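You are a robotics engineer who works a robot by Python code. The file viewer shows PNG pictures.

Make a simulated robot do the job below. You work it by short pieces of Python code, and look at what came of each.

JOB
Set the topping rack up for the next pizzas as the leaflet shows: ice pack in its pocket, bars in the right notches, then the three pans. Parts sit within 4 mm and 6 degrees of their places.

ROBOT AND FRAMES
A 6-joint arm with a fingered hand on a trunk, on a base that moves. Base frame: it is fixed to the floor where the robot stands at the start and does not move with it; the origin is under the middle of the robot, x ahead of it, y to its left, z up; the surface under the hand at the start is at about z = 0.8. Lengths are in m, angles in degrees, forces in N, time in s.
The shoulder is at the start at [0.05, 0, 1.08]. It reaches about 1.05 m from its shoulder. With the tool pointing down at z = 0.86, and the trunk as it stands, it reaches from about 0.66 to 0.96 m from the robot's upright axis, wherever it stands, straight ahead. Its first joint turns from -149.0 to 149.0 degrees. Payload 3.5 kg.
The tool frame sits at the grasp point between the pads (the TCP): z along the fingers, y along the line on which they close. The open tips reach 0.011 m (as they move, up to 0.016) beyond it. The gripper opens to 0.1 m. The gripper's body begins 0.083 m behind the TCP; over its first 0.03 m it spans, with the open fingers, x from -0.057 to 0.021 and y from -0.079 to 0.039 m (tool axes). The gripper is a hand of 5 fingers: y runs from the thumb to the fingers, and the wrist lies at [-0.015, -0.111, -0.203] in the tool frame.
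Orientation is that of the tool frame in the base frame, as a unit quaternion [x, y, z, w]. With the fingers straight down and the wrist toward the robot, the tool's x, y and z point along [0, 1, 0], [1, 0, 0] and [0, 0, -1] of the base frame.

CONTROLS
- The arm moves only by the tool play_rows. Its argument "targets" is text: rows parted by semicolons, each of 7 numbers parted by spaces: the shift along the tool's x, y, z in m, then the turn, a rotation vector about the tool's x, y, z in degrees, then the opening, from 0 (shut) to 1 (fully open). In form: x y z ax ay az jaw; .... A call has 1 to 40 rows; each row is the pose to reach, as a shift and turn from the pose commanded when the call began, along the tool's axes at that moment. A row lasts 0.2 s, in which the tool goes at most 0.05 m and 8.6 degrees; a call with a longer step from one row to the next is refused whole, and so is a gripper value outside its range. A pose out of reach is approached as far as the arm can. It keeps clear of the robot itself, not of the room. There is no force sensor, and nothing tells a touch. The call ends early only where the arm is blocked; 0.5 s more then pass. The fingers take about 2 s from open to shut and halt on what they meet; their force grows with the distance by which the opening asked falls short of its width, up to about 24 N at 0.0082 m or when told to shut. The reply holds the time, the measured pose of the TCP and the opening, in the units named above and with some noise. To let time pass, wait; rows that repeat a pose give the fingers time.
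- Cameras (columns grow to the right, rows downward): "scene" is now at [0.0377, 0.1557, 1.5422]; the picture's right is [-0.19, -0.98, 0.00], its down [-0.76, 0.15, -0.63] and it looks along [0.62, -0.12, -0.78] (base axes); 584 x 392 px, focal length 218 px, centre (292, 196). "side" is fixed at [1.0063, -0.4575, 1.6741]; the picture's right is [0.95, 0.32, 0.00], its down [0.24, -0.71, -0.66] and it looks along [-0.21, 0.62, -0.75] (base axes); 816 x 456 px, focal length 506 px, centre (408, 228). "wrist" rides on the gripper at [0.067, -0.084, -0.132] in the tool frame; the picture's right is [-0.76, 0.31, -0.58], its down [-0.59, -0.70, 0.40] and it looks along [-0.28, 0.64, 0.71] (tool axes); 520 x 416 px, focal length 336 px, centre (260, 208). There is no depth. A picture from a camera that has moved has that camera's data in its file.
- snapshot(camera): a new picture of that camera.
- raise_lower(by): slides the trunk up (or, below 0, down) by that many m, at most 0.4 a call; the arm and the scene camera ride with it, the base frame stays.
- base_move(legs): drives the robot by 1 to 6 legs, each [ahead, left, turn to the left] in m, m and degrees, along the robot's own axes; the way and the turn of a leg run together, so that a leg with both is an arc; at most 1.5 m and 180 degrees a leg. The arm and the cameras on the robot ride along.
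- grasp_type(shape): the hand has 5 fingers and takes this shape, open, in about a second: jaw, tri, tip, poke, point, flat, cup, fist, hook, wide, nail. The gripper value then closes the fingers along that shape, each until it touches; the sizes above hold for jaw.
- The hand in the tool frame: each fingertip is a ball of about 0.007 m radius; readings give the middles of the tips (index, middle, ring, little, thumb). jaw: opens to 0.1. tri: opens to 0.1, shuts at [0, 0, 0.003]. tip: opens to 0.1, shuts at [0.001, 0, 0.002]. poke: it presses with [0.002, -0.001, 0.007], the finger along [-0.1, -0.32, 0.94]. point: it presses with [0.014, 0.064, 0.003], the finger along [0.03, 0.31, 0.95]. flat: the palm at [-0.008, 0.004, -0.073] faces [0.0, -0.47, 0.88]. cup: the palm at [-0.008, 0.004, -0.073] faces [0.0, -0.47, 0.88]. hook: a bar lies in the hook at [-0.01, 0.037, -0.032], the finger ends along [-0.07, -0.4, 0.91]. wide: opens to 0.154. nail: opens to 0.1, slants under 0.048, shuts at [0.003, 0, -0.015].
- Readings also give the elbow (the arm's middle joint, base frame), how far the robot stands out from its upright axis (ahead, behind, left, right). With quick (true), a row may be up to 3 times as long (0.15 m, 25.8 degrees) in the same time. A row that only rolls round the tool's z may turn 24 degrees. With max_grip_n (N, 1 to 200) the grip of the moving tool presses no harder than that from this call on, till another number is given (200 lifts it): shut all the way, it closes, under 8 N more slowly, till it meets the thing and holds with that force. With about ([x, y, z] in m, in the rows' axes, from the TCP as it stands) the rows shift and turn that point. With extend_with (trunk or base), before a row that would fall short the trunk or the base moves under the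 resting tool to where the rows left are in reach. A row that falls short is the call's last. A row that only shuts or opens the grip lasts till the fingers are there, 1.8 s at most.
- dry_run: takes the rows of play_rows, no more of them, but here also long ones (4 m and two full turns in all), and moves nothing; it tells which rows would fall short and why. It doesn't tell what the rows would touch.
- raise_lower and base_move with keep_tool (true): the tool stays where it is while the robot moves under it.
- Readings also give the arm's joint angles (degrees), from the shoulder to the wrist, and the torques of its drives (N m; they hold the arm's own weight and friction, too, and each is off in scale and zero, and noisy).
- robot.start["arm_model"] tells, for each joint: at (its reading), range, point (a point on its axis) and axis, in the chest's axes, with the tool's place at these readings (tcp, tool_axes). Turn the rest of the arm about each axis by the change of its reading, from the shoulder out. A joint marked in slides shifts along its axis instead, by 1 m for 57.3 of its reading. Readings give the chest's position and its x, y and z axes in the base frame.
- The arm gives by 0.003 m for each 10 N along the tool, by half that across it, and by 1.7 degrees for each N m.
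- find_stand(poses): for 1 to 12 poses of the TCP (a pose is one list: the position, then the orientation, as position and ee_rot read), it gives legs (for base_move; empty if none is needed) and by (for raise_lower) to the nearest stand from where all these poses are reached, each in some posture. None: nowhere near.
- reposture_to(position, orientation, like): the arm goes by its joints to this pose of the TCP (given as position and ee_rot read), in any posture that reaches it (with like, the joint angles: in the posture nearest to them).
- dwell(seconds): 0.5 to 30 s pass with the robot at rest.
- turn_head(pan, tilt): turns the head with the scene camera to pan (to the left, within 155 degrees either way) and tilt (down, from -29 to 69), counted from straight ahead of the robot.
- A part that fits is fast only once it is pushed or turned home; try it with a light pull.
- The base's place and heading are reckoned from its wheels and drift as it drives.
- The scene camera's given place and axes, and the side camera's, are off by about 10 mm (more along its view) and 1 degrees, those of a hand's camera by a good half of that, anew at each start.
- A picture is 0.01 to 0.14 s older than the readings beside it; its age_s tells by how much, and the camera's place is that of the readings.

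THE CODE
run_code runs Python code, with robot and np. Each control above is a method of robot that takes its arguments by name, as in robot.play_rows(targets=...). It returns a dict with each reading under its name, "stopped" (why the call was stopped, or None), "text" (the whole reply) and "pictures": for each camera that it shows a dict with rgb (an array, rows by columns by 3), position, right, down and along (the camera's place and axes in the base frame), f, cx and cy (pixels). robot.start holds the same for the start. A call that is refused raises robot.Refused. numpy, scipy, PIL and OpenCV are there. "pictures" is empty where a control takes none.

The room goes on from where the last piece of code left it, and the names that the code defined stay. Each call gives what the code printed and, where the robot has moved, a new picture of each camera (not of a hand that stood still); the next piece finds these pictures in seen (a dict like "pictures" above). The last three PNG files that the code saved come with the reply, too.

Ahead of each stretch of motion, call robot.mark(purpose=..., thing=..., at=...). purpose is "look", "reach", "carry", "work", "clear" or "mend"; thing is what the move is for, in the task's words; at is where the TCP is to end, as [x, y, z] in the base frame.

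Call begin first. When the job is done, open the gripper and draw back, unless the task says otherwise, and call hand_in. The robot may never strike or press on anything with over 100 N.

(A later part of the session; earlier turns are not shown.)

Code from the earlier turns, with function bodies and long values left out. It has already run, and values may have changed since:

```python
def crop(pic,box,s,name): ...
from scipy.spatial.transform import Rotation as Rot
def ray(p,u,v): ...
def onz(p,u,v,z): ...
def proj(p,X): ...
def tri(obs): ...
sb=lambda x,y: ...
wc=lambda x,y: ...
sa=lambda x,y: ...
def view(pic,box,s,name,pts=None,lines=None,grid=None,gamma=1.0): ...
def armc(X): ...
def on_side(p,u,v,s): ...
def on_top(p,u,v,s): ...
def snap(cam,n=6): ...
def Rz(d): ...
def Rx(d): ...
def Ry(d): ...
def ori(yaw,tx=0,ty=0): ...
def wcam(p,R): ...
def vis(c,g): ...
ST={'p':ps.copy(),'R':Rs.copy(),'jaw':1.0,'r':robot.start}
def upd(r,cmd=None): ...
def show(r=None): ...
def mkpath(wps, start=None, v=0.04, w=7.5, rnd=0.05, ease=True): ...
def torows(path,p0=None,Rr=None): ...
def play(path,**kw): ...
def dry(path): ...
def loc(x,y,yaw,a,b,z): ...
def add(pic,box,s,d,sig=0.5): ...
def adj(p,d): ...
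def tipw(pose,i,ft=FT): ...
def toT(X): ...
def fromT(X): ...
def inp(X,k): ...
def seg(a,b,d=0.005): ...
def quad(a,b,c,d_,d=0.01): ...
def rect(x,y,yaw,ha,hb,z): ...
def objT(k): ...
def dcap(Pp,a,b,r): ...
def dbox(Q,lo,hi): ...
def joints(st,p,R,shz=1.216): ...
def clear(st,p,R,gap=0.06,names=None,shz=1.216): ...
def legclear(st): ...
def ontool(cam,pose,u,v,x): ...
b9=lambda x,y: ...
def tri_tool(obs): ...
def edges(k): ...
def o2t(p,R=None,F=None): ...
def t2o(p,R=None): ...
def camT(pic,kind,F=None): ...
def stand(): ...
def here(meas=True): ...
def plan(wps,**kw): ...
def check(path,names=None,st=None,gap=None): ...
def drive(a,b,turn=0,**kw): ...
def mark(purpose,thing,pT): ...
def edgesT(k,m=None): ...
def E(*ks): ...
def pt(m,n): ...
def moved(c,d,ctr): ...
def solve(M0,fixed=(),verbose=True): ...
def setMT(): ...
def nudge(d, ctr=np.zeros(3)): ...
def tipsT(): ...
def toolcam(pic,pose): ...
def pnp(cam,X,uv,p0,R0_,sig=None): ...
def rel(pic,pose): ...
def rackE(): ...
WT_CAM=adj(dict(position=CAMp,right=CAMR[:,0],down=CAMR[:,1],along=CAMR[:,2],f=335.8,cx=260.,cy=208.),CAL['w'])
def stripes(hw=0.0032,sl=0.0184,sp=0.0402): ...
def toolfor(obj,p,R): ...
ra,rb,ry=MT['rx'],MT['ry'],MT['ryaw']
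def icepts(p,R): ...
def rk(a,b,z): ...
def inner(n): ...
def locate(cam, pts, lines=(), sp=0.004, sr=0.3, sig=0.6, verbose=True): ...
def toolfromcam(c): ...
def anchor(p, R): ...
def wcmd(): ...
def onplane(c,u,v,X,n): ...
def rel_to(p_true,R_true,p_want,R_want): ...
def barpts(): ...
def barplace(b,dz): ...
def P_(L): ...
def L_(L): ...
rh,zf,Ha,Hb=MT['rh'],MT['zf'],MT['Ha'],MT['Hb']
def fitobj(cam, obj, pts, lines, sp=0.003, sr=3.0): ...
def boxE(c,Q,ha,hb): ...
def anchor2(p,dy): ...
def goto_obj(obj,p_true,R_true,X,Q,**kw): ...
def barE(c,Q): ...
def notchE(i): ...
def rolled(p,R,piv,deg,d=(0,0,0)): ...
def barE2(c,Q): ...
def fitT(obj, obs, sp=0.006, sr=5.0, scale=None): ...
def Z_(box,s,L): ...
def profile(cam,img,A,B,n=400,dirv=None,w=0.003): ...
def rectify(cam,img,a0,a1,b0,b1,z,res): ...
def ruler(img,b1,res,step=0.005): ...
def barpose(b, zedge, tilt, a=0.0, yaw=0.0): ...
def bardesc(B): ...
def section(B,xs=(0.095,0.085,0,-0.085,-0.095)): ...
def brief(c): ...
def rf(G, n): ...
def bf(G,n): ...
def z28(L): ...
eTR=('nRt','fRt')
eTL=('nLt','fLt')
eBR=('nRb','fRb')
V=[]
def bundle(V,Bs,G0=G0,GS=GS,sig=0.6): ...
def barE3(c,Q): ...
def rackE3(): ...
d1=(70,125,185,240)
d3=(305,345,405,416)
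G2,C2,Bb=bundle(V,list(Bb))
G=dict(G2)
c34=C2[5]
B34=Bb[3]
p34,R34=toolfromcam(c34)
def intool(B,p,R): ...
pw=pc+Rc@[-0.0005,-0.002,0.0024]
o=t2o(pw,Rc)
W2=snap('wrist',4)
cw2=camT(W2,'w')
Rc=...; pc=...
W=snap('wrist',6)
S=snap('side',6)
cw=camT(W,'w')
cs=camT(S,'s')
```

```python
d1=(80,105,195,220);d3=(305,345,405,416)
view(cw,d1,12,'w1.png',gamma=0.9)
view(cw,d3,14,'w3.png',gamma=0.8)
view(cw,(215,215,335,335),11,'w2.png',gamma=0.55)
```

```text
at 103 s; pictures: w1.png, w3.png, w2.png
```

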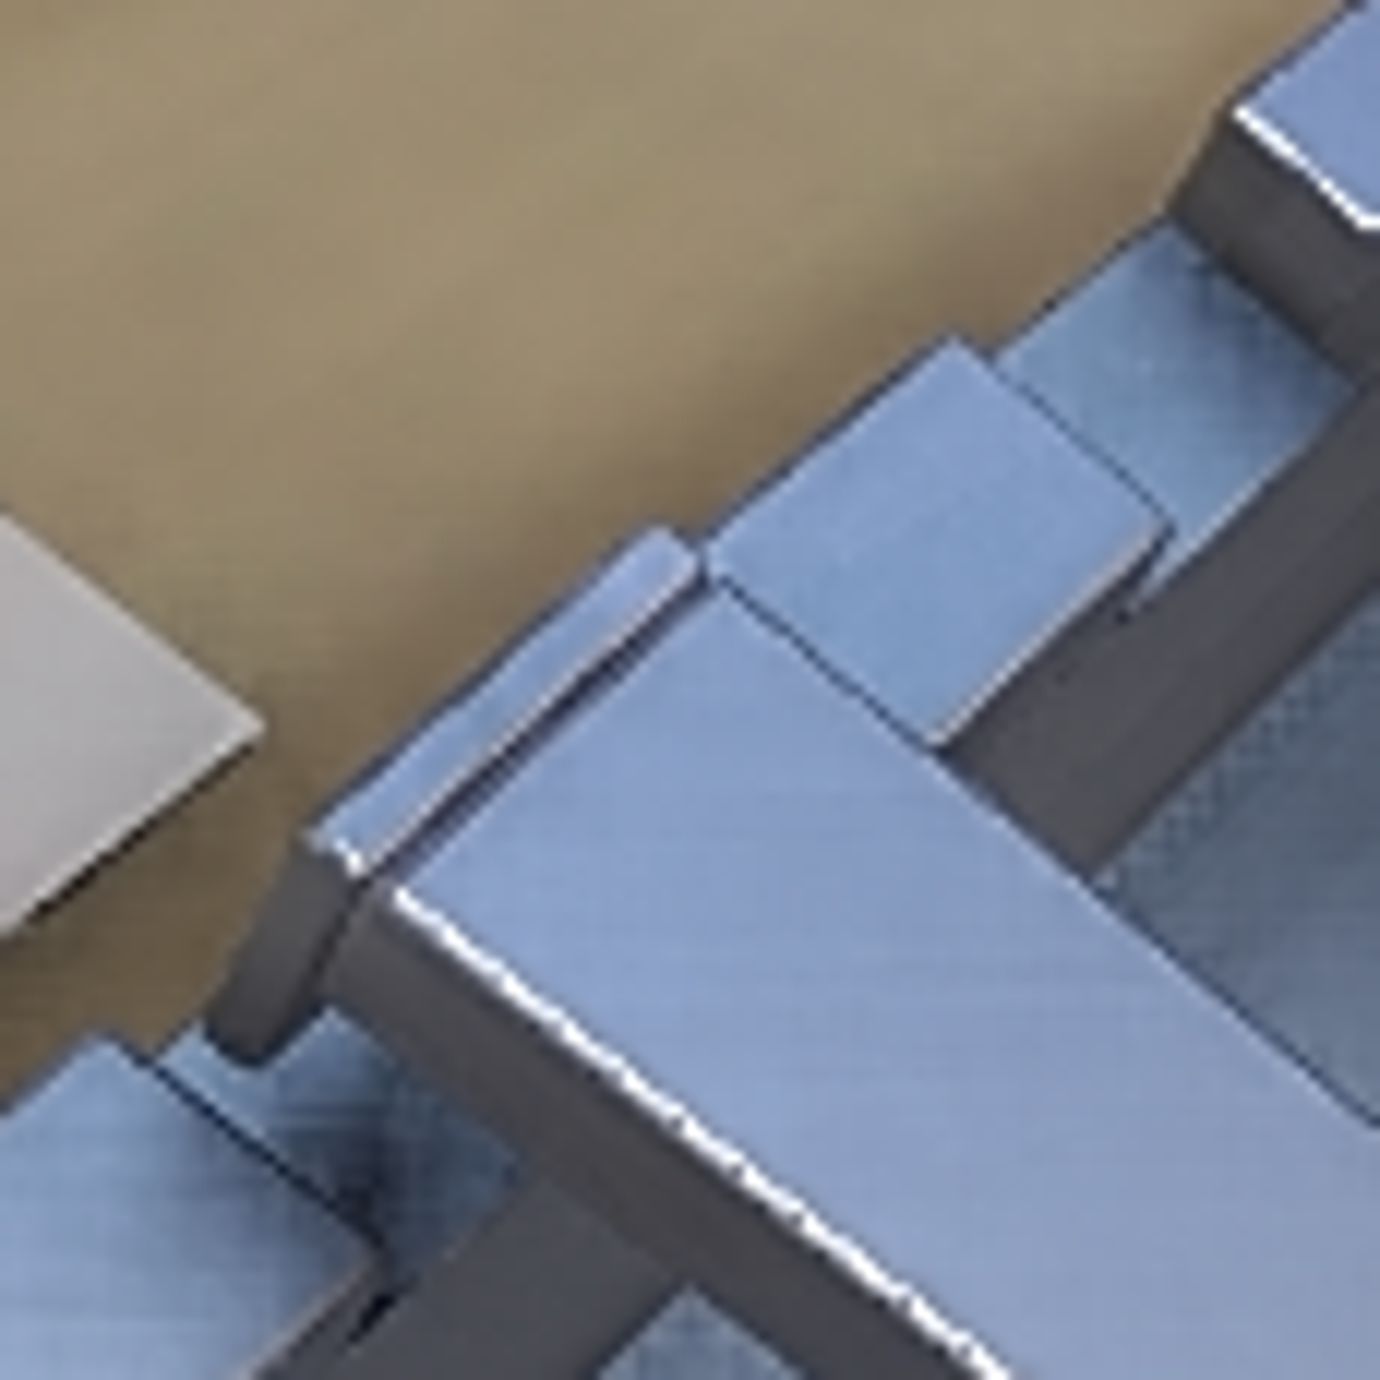

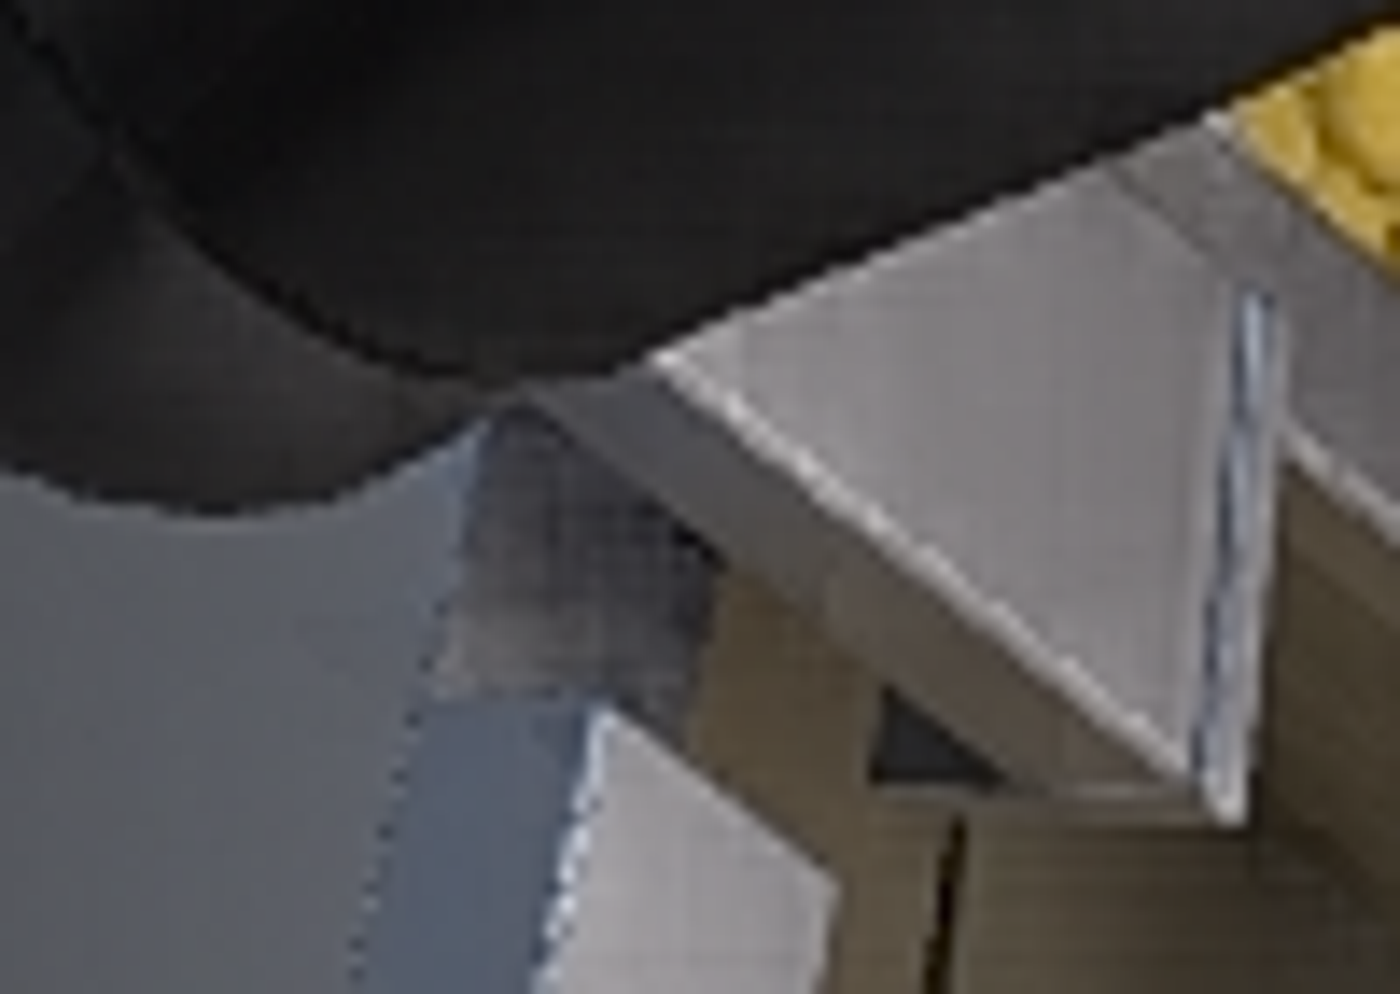

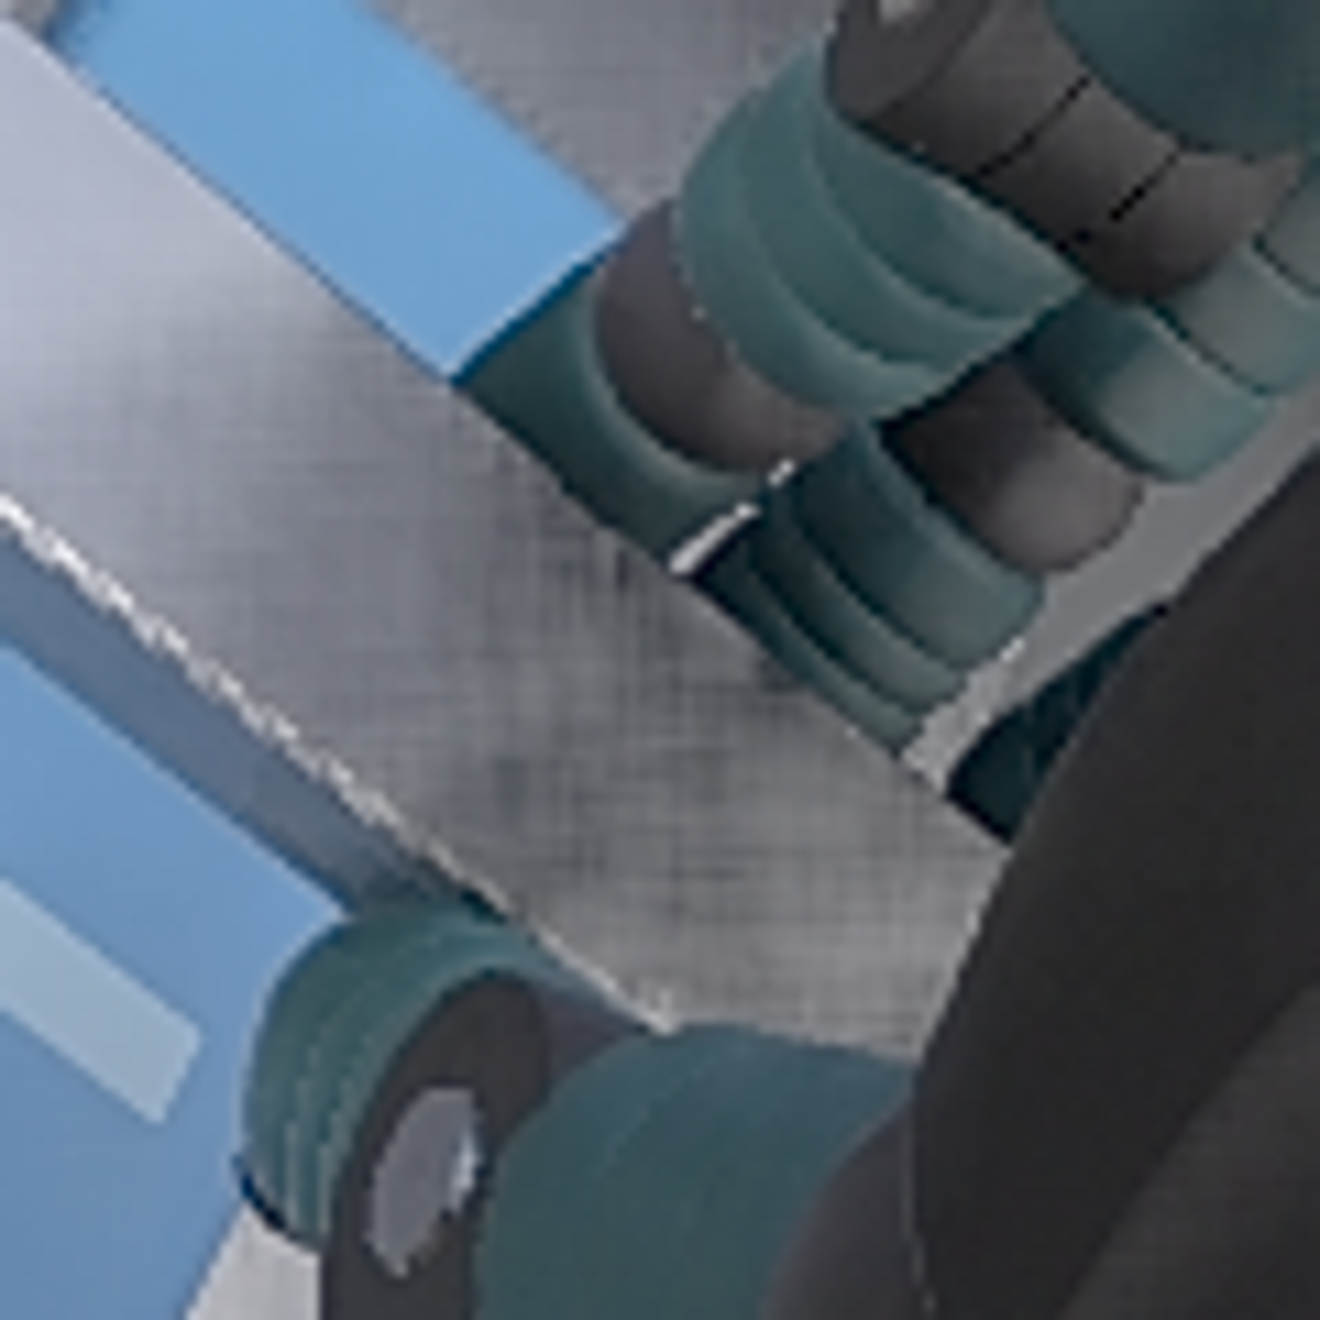

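```python
V.append(dict(cam=cw,bar=4,rp=z28([('CoNL',699,163),('CiNL',715,216),('n0i',558,362),('n4o',90,663),('n4i',172,721),('n4ib',165,740),('n4ob',86,688)])+Z_(d1,12,[('n1o',950,328),('n1i',1175,522),('n0ob',1160,215),('n0o',1225,100),('n3o',98,1028),('n3i',390,1258)])+Z_(d3,14,[('f3i',600,700),('f3o',842,878),('f3ib',428,695)]),
  rl=z28([('CoNL','CoFL',990,443),('CiNL','CiFL',977,460)]),
  bp=Z_(d1,12,[('nRt',298,832),('nLt',658,520),('nRf',200,1035)])+Z_(d3,14,[('fRt',1243,832),('fLt',1292,308)]),
  bl=Z_(d1,12,[(*eTR,1000,1375),(*eTL,1378,1125),(*eTL,730,585),(*eBR,810,1378),(*eBR,335,1003)])+Z_((215,215),11,[(*eTR,670,1025),(*eTL,1010,848),(*eTL,450,380),(*eBR,345,912)])+Z_(d3,14,[(*eTR,655,358),(*eTL,1110,165),(*eBR,535,400),(*eBR,1000,778)])))
G2,C2,Bb=bundle(V,list(Bb)+[(B34[0],Rz(-5)@B34[1])]);G=dict(G2)
c35=C2[6];B35=Bb[4];bardesc(B35);section(B35,(0.095,0,-0.085));p35,R35=toolfromcam(c35);print(p35,here()[0],here(False)[0],np.degrees(Rot.from_matrix(R35@here(False)[1].T).as_rotvec()))
print([np.round(B35[1].T@(p35+R35@np.array(t)-B35[0]),4) for t in ST['r']['fingertips']])
BAR=intool(B35,p35,R35)
view(cs,(395,120,505,195),13,'s.png',lines=barE3(*B35)+rackE3(),gamma=0.8,pts=[p35+R35@np.array(t) for t in ST['r']['fingertips']])
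```

```text
{'n1': '81.3±0.3', 'n2': '27.0±0.1', 'nw': '23.7±0.1', 'ta': '13.3±0.1', 'Ha': '91.4±0.3', 'Hb': '192.8±0.7', 'tb': '13.6±0.2', 'nd': '9.4±0.2', 'bl': '95.8±0.4', 'bw': '10.2±0.1', 'th': '16.8±0.2', 'tk': '8.6±0.2'}
0.54 [ 0.1  0.1 -0.2  0.1 -0.4 -0.8  1.1  0.6  0.5 -0.6  0.5  0.7 -1.5 -0.9  0.6  0.9 -0.2 -0.1 -0.3  0.1  0.2  0.2 -0.7  0.  -0.3 -1.3  0.1  1.1 -0.3  0.7 -0.
 -0.1  0.2  0.1  0.  -0.1 -0.2 -0.1 -0.1  0.2 -0.1]
0.5 [ 0.3  0.2 -0.2 -0.2 -0.5 -0.1 -0.2  0.5 -0.2 -0.   0.3  0.6  0.1 -1.3  1.  -0.  -0.5  1.4 -0.2 -0.4  0.1 -0.4 -0.5  0.3  0.  -0.1  0.  -0.6  0.3  0.4  1.4
 -0.8 -0.2 -0.   0.2 -0.   0.6 -0.3 -0.2 -0.3  0.7 -0.3  0.1 -0.  -0.3 -0.3 -0.6]
0.48 [ 0.3  0.2  0.1 -0.7 -0.4  0.2 -0.3  0.4 -0.1 -0.2  0.1  0.4  0.1 -1.5  0.6 -0.1 -0.5  1.4  0.7  0.3 -0.2 -0.5  0.1 -0.3  0.7 -0.9 -0.3  0.1 -0.3  0.   0.
  0.6  0.  -0.2  0.5  0.3 -0.   0.   0.2  0.2  0.1 -0.2 -0.6]
0.48 [ 1.3 -0.7 -0.2 -0.3 -0.1  0.2  0.8 -0.4 -0.6  0.5  0.1 -0.6  0.  -0.3  0.1  0.1  0.2 -0.1 -0.3 -0.   0.1 -0.3 -0.3  0.3  0.9  0.5 -0.9  0.3 -1.8  0.  -0.3
 -0.   0.5 -0.2 -0.2  0.   0.2  0.1 -0.2  0.1 -0.1  0.2  0.1  0.2 -0.2  0.4 -0.  -0.2 -0.5 -0.   0.9  0.5]
0.46 [-0.4 -0.2  0.   0.2  0.1  0.6  0.9 -0.7 -0.1 -0.   0.1 -0.2  0.8 -0.3  0.1 -0.2  0.2 -1.  -0.7  0.9 -0.4  0.2  0.6  0.   0.2  0.1 -0.1  0.1 -0.6  0.4 -0.3
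  0.1  0.2  0.  -0.   0.2 -0.2 -0.4 -0.6 -0.1  0.2  0.  -0.1  0.   0.4  0.  -0.1 -0.3 -0.3  0.3 -0.6  1.3 -0.4  0.1 -1.4  0.8 -0.2  0.1]
0.4 [ 0.2 -0.6 -0.1 -0.7  0.2  0.3 -0.5  0.2  0.3 -0.1 -0.4  0.  -0.8  0.6  0.5 -0.9  0.1  0.2  0.1  0.4  0.1 -0.1  0.5  0.1 -0.  -0.4 -0.2  0.2  0.4  0.3  0.1
 -1.1 -0.  -0.5  0.   0.  -0.   0.1  0.2 -0.1  0.1 -0.4 -0.9  0.1 -0.2  0.4 -0.1  0.2 -0.3 -0.1  0.7 -0.5]
0.42 [ 0.4 -0.   0.2 -0.8 -0.1 -0.5  0.1  0.1 -0.7  0.2 -0.6  0.4  0.5 -0.6  0.1  0.4 -0.1  0.2  0.1  0.2  0.2  0.5  0.3  0.1 -0.1 -0.3  0.2 -0.6 -0.2 -0.1  0.4
  0.1  0.  -1.   0.5 -0.4 -0.1  0.1 -0.1 -0.1  0.  -0.9  0.1  1.1 -0.4  0.1  0.2 -0.  -0.1 -1.2 -0.2 -0.2  0.3  0.4 -0.2 -0.1  0.6]
bar sd [0.5 0.4 0.7] [0.85 0.54 0.33]
centre [0.0067 0.0312 0.9057] yaw 1.6 pitch(near up) 2.35 roll(left low) 0.37
near tab bottom L/R [-0.09    0.0385  0.0003] [-0.0894  0.0183  0.0004] under L/R [-0.0789  0.0389  0.0058] [-0.0783  0.0186  0.0059]
far tab bottom L/R [ 0.1016  0.0439 -0.0076] [ 0.1021  0.0236 -0.0075] under L/R [ 0.0909  0.0436 -0.0011] [ 0.0915  0.0234 -0.001 ]
x 0.095 TL(a -88.5 b 38.7 z 16.2) TR(a -87.9 b 18.4 z 16.3) BR(a -88.3 b 18.3 z 6.4) BL(a -88.9 b 38.6 z 6.2)
x 0 TL(a 6.4 b 41.3 z 12.3) TR(a 7.0 b 21.1 z 12.5) BR(a 6.6 b 21.0 z 2.5) BL(a 6.0 b 41.2 z 2.3)
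x -0.085 TL(a 91.3 b 43.7 z 8.8) TR(a 91.9 b 23.4 z 9.0) BR(a 91.5 b 23.4 z -1.0) BL(a 90.9 b 43.6 z -1.1)
[0.0048 0.0329 0.9023] [0.0033 0.0332 0.9046] [0.0046 0.0328 0.8991] [ 0.1479 -0.0888  0.3285]
[array([ 0.0077, -0.0153, -0.0073]), array([-0.0086, -0.0169, -0.0076]), array([-0.0253, -0.0166, -0.0039]), array([-0.0398, -0.0149,  0.0085]), array([ 0.0012,  0.015 , -0.0067])]
bar in tool [-1.6 -1.9 -3.4] [0.5  0.13 4.58]
at 103 s; pictures: s.png
```

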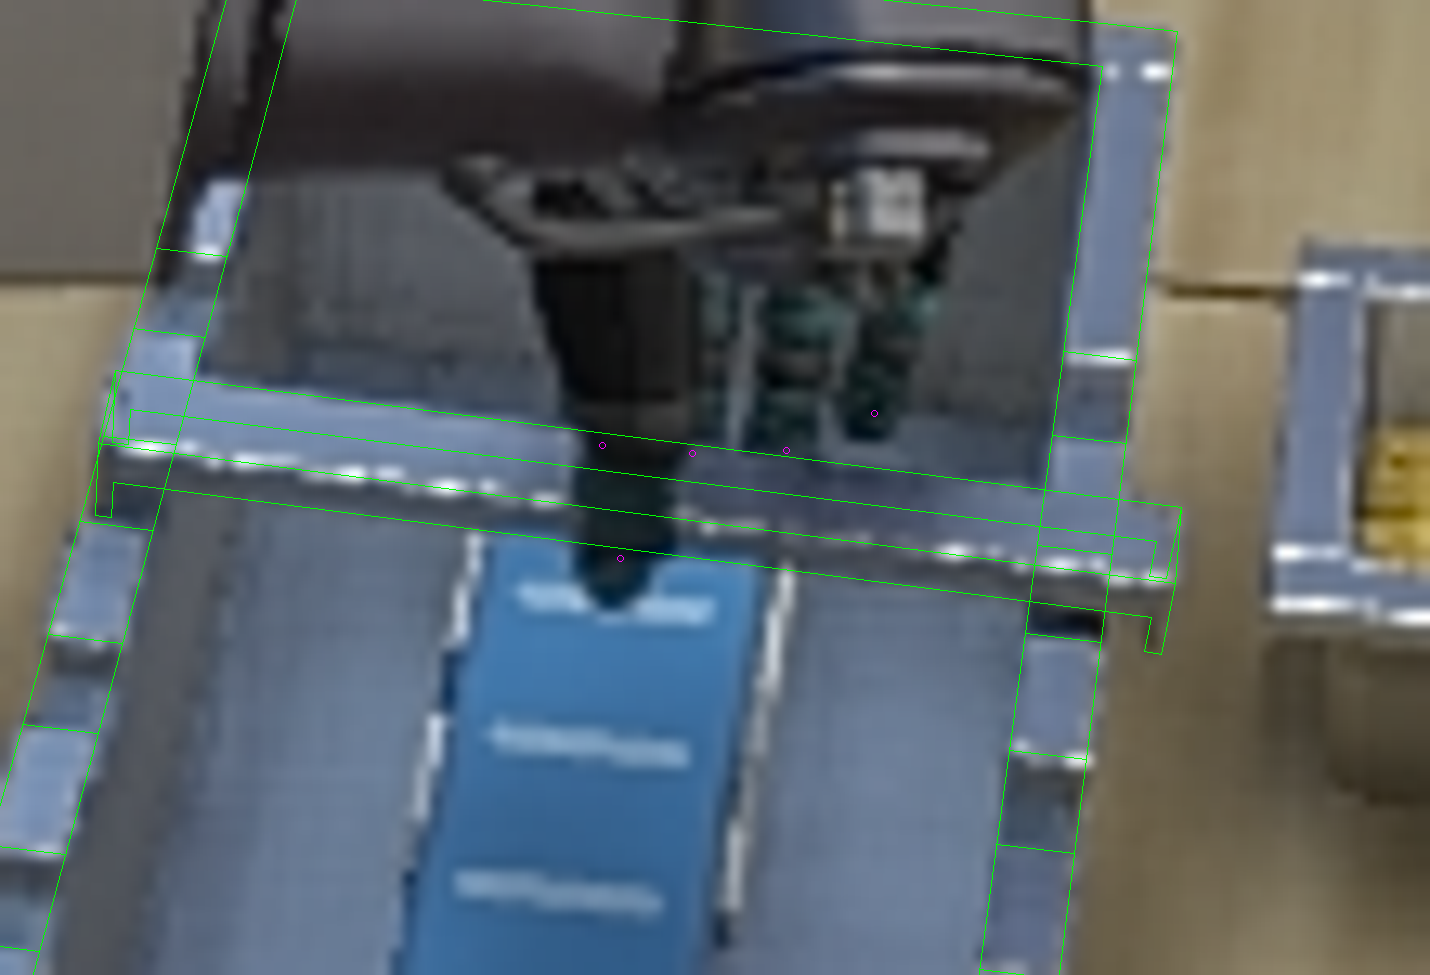

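```python
pc,Rc=here(False);mark('carry','first bar',pc+[0,0,0.025])
play(plan([(pc+[0,0,0.025],Rc,0)],v=0.01),max_grip_n=12);show()
W=snap('wrist',6);S=snap('side',6)
cw=camT(W,'w');cs=camT(S,'s')
def intoolpic(W): 
    q=dict(WT_CAM);q['rgb']=W['rgb'];return q
view(intoolpic(W),(0,0,520,416),2.8,'w.png',lines=barE3(*BAR))
view(cs,(395,105,505,180),13,'s.png',gamma=0.8)
```

```text
err mm [-0.8  0.   5.9] deg [ 0.03 -0.15  0.  ]
  stopped None
  time 104.3
  position [0.7899, 0.4159, 0.93]
  ee_rot [-0.131, 0.991, -0.001, -0.019]
  finger_gap 0.0123
  fingertips [[0.0049, 0.0139, 0.004], [-0.0109, 0.0131, 0.0038], [-0.0281, 0.0126, 0.0007], [-0.0424, 0.0098, -0.0117], [0.0009, -0.0168, 0.0031]]
  joint angles [-30.9, 83.3, 0.0, 14.4, 37.2, -76.7, -79.7]
  joint torques [0.68, 19.69, 0.1, -2.59, 0.98, 0.13, 0.11]
  trunk travel left (down, up) [-0.712, -0.002]
  robot x, y, heading [0.1677, -0.0662, 0.3]
  chest position [0.1702, -0.0642, 1.2174]
at 104 s; pictures: scene, wrist, side, w.png, s.png
```

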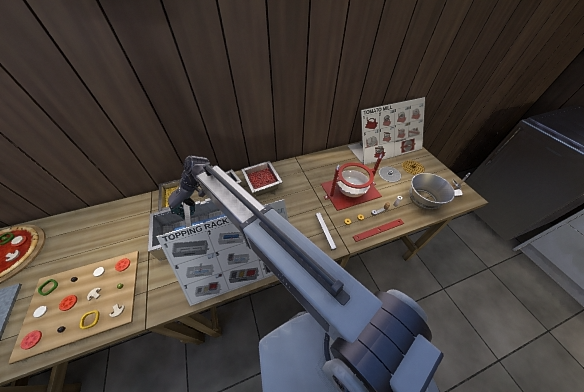

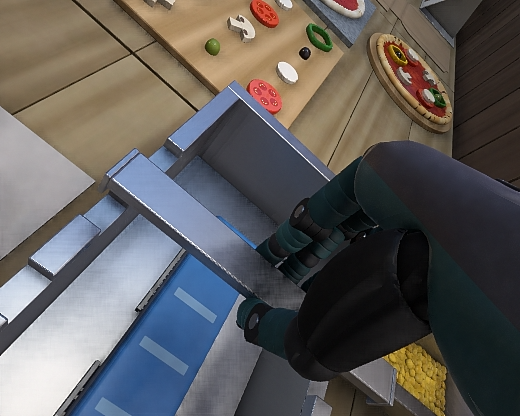

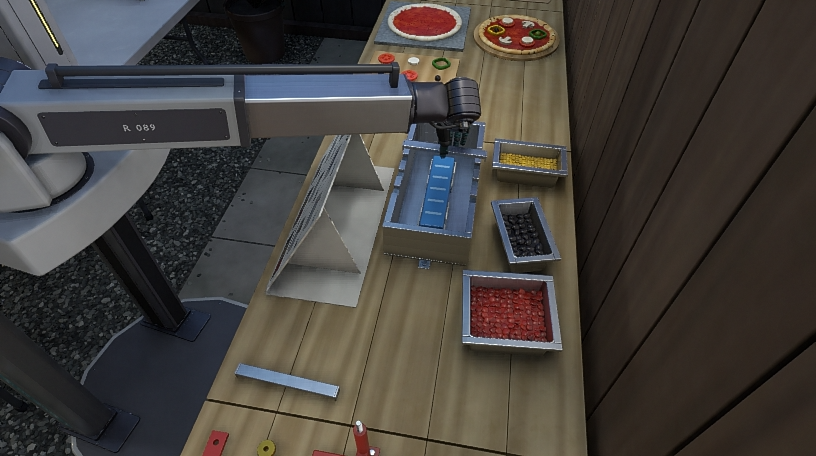

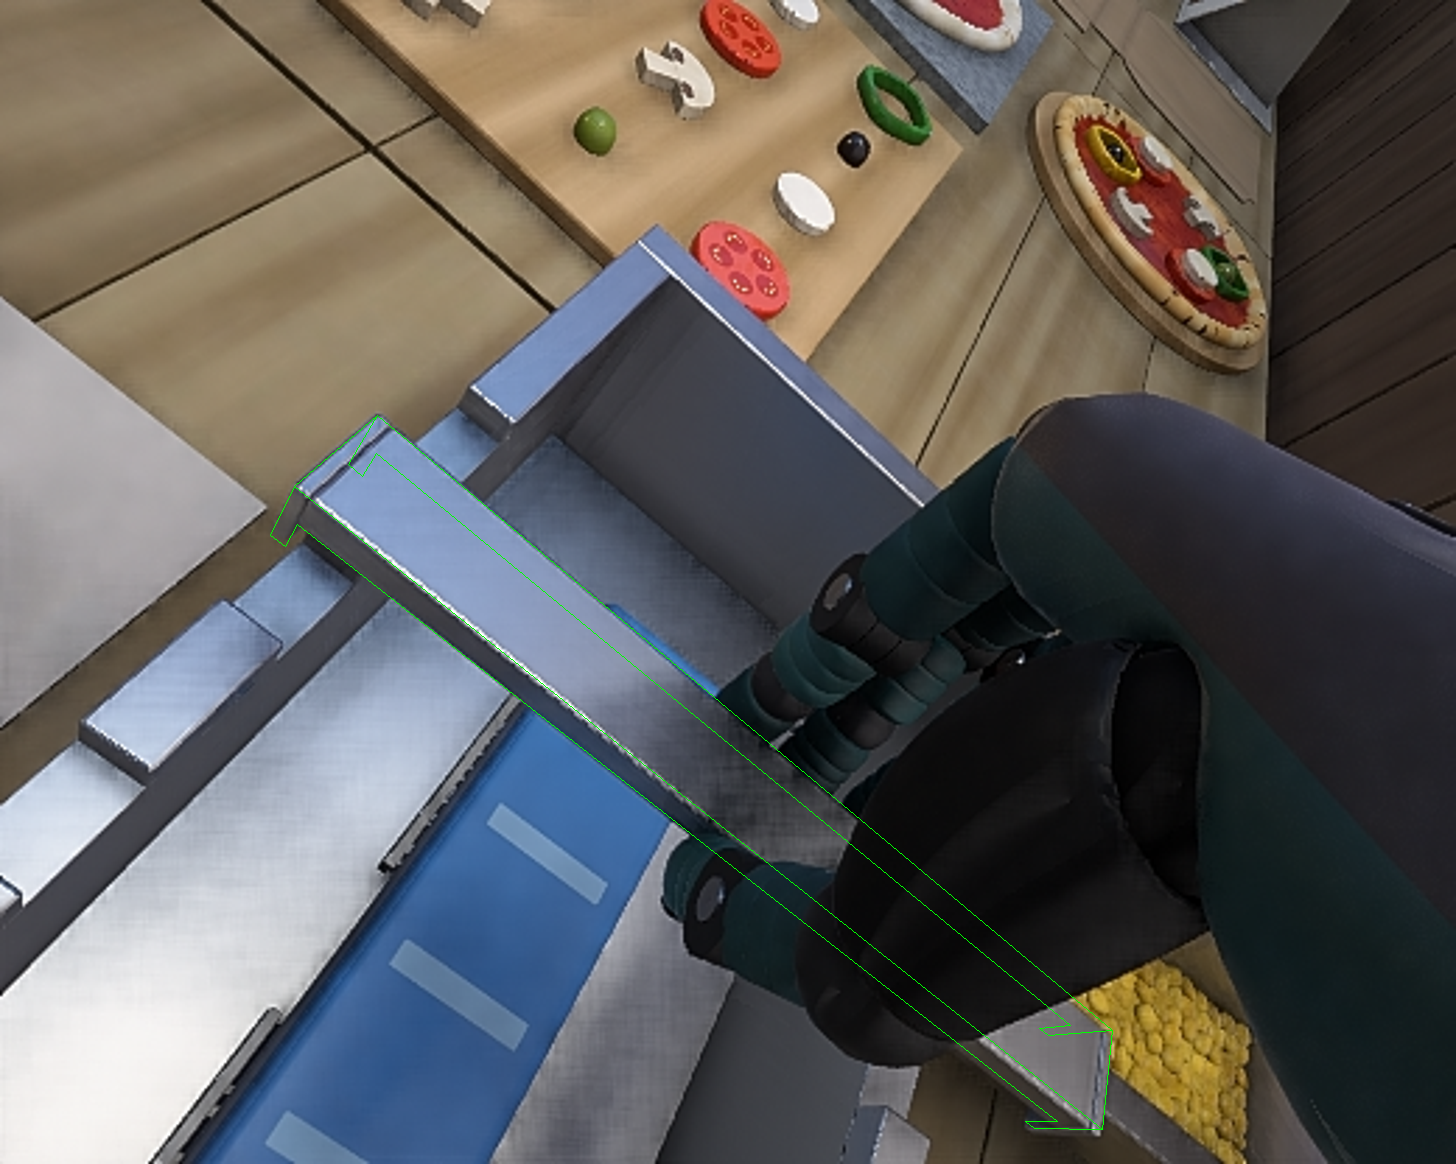

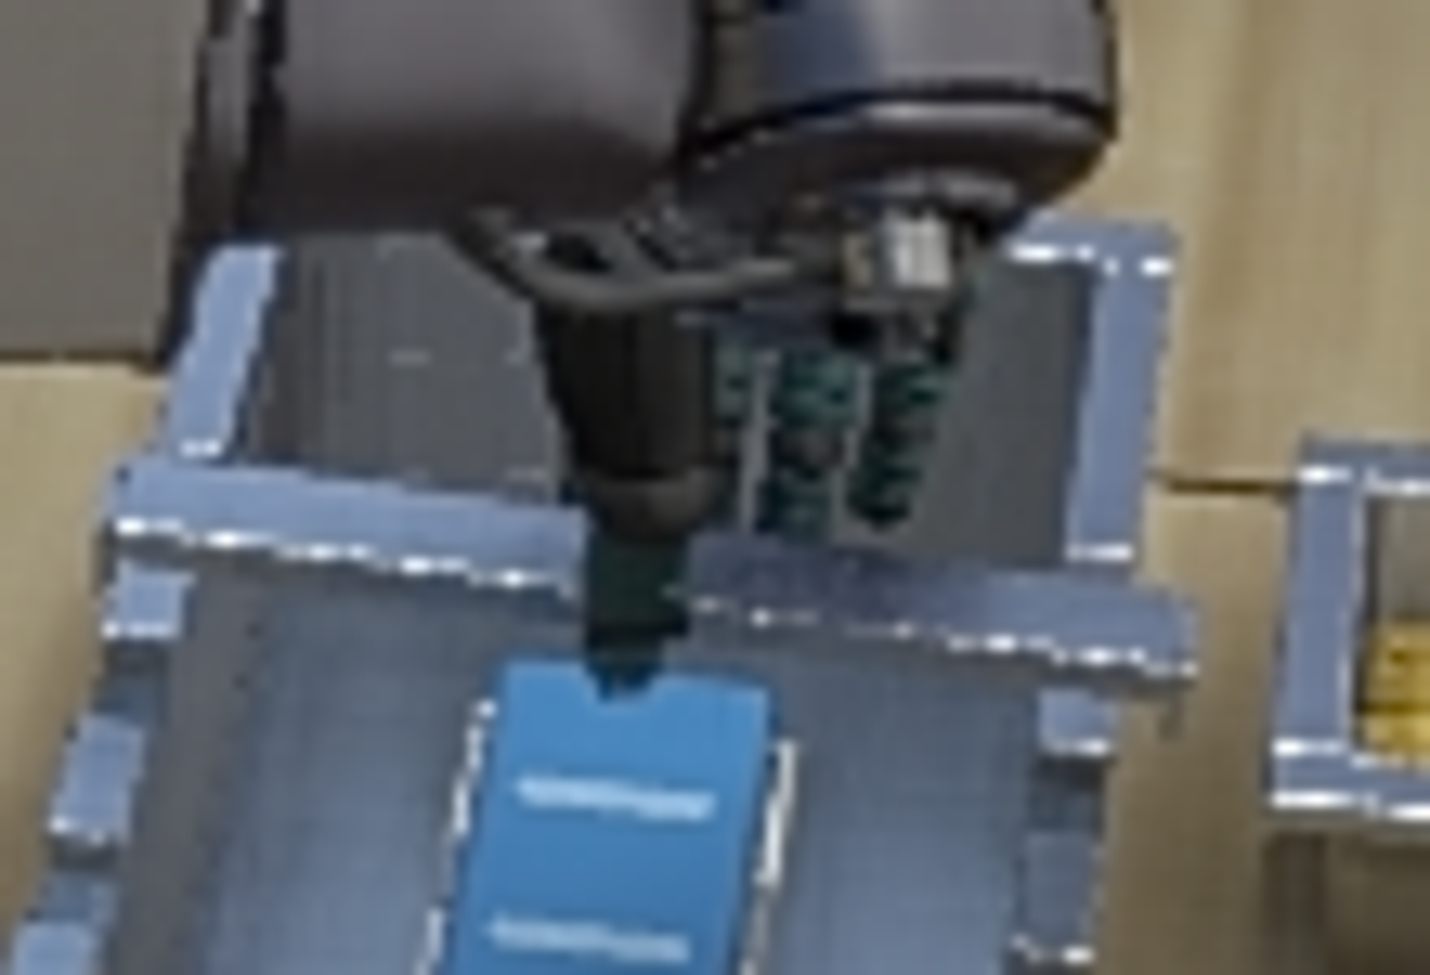

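```python
TK=0.0092
def barpose(b,zedge,tilt,a=0.0,yaw=0.0):
    Q=Rz(ry+yaw)@Rx(-tilt)@Rz(180)
    return rk(a,b,rh+zedge)-Q@np.array([0,-G['bw'],-TK]),Q
wallL=G['n1']+G['nw']/2
p36=p35+[0,0,0.025];R36=R35
X,Q=barpose(wallL-0.0035,0.010,8)
pw,Rw=goto_obj(BAR,p36,R36,X,Q);pc,Rc=here(False);print(pc,pw)
path=plan([(pw+[0,-0.006,0.012],Rw,0),(pw,Rw,0)],v=0.02,w=4,rnd=0.01)
check(path,gap=0.02);mark('carry','first bar',pw)
play(path,max_grip_n=12);show()
W=snap('wrist',6);S=snap('side',6)
cw=camT(W,'w');cs=camT(S,'s')
view(cw,(0,0,520,416),2.8,'w.png')
d1=(85,110,200,225);d3=(305,345,405,416)
view(cw,d1,12,'w1.png',gamma=0.9)
view(cw,d3,14,'w3.png',gamma=0.8)
```

```text
[0.0046 0.0328 0.9241] [-0.0021  0.0824  0.907 ]
rows 5 L 0.738 0.753 j6 73 76 j7 -78 -72 {'leaf': (41, 'slide', 4), 'rack': (39, 'fing', 4)}
err mm [-1.6  0.3  7. ] deg [ 0.15  0.13 -0.02]
  stopped None
  time 105.6
  position [0.7745, 0.4641, 0.914]
  ee_rot [-0.116, 0.991, -0.065, 0.002]
  finger_gap 0.0122
  fingertips [[0.0049, 0.0139, 0.004], [-0.0107, 0.0139, 0.0042], [-0.0269, 0.0111, 0.0012], [-0.0424, 0.0098, -0.0117], [0.0005, -0.0169, 0.0034]]
  joint angles [-36.8, 83.3, 0.0, 15.3, 28.4, -72.9, -71.9]
  joint torques [0.44, 20.34, 0.23, -3.11, 0.79, 0.31, 0.1]
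  trunk travel left (down, up) [-0.712, -0.002]
  robot x, y, heading [0.1677, -0.0662, 0.3]
  chest position [0.1702, -0.064, 1.2174]
at 106 s; pictures: scene, wrist, side, w.png, w1.png, w3.png
```

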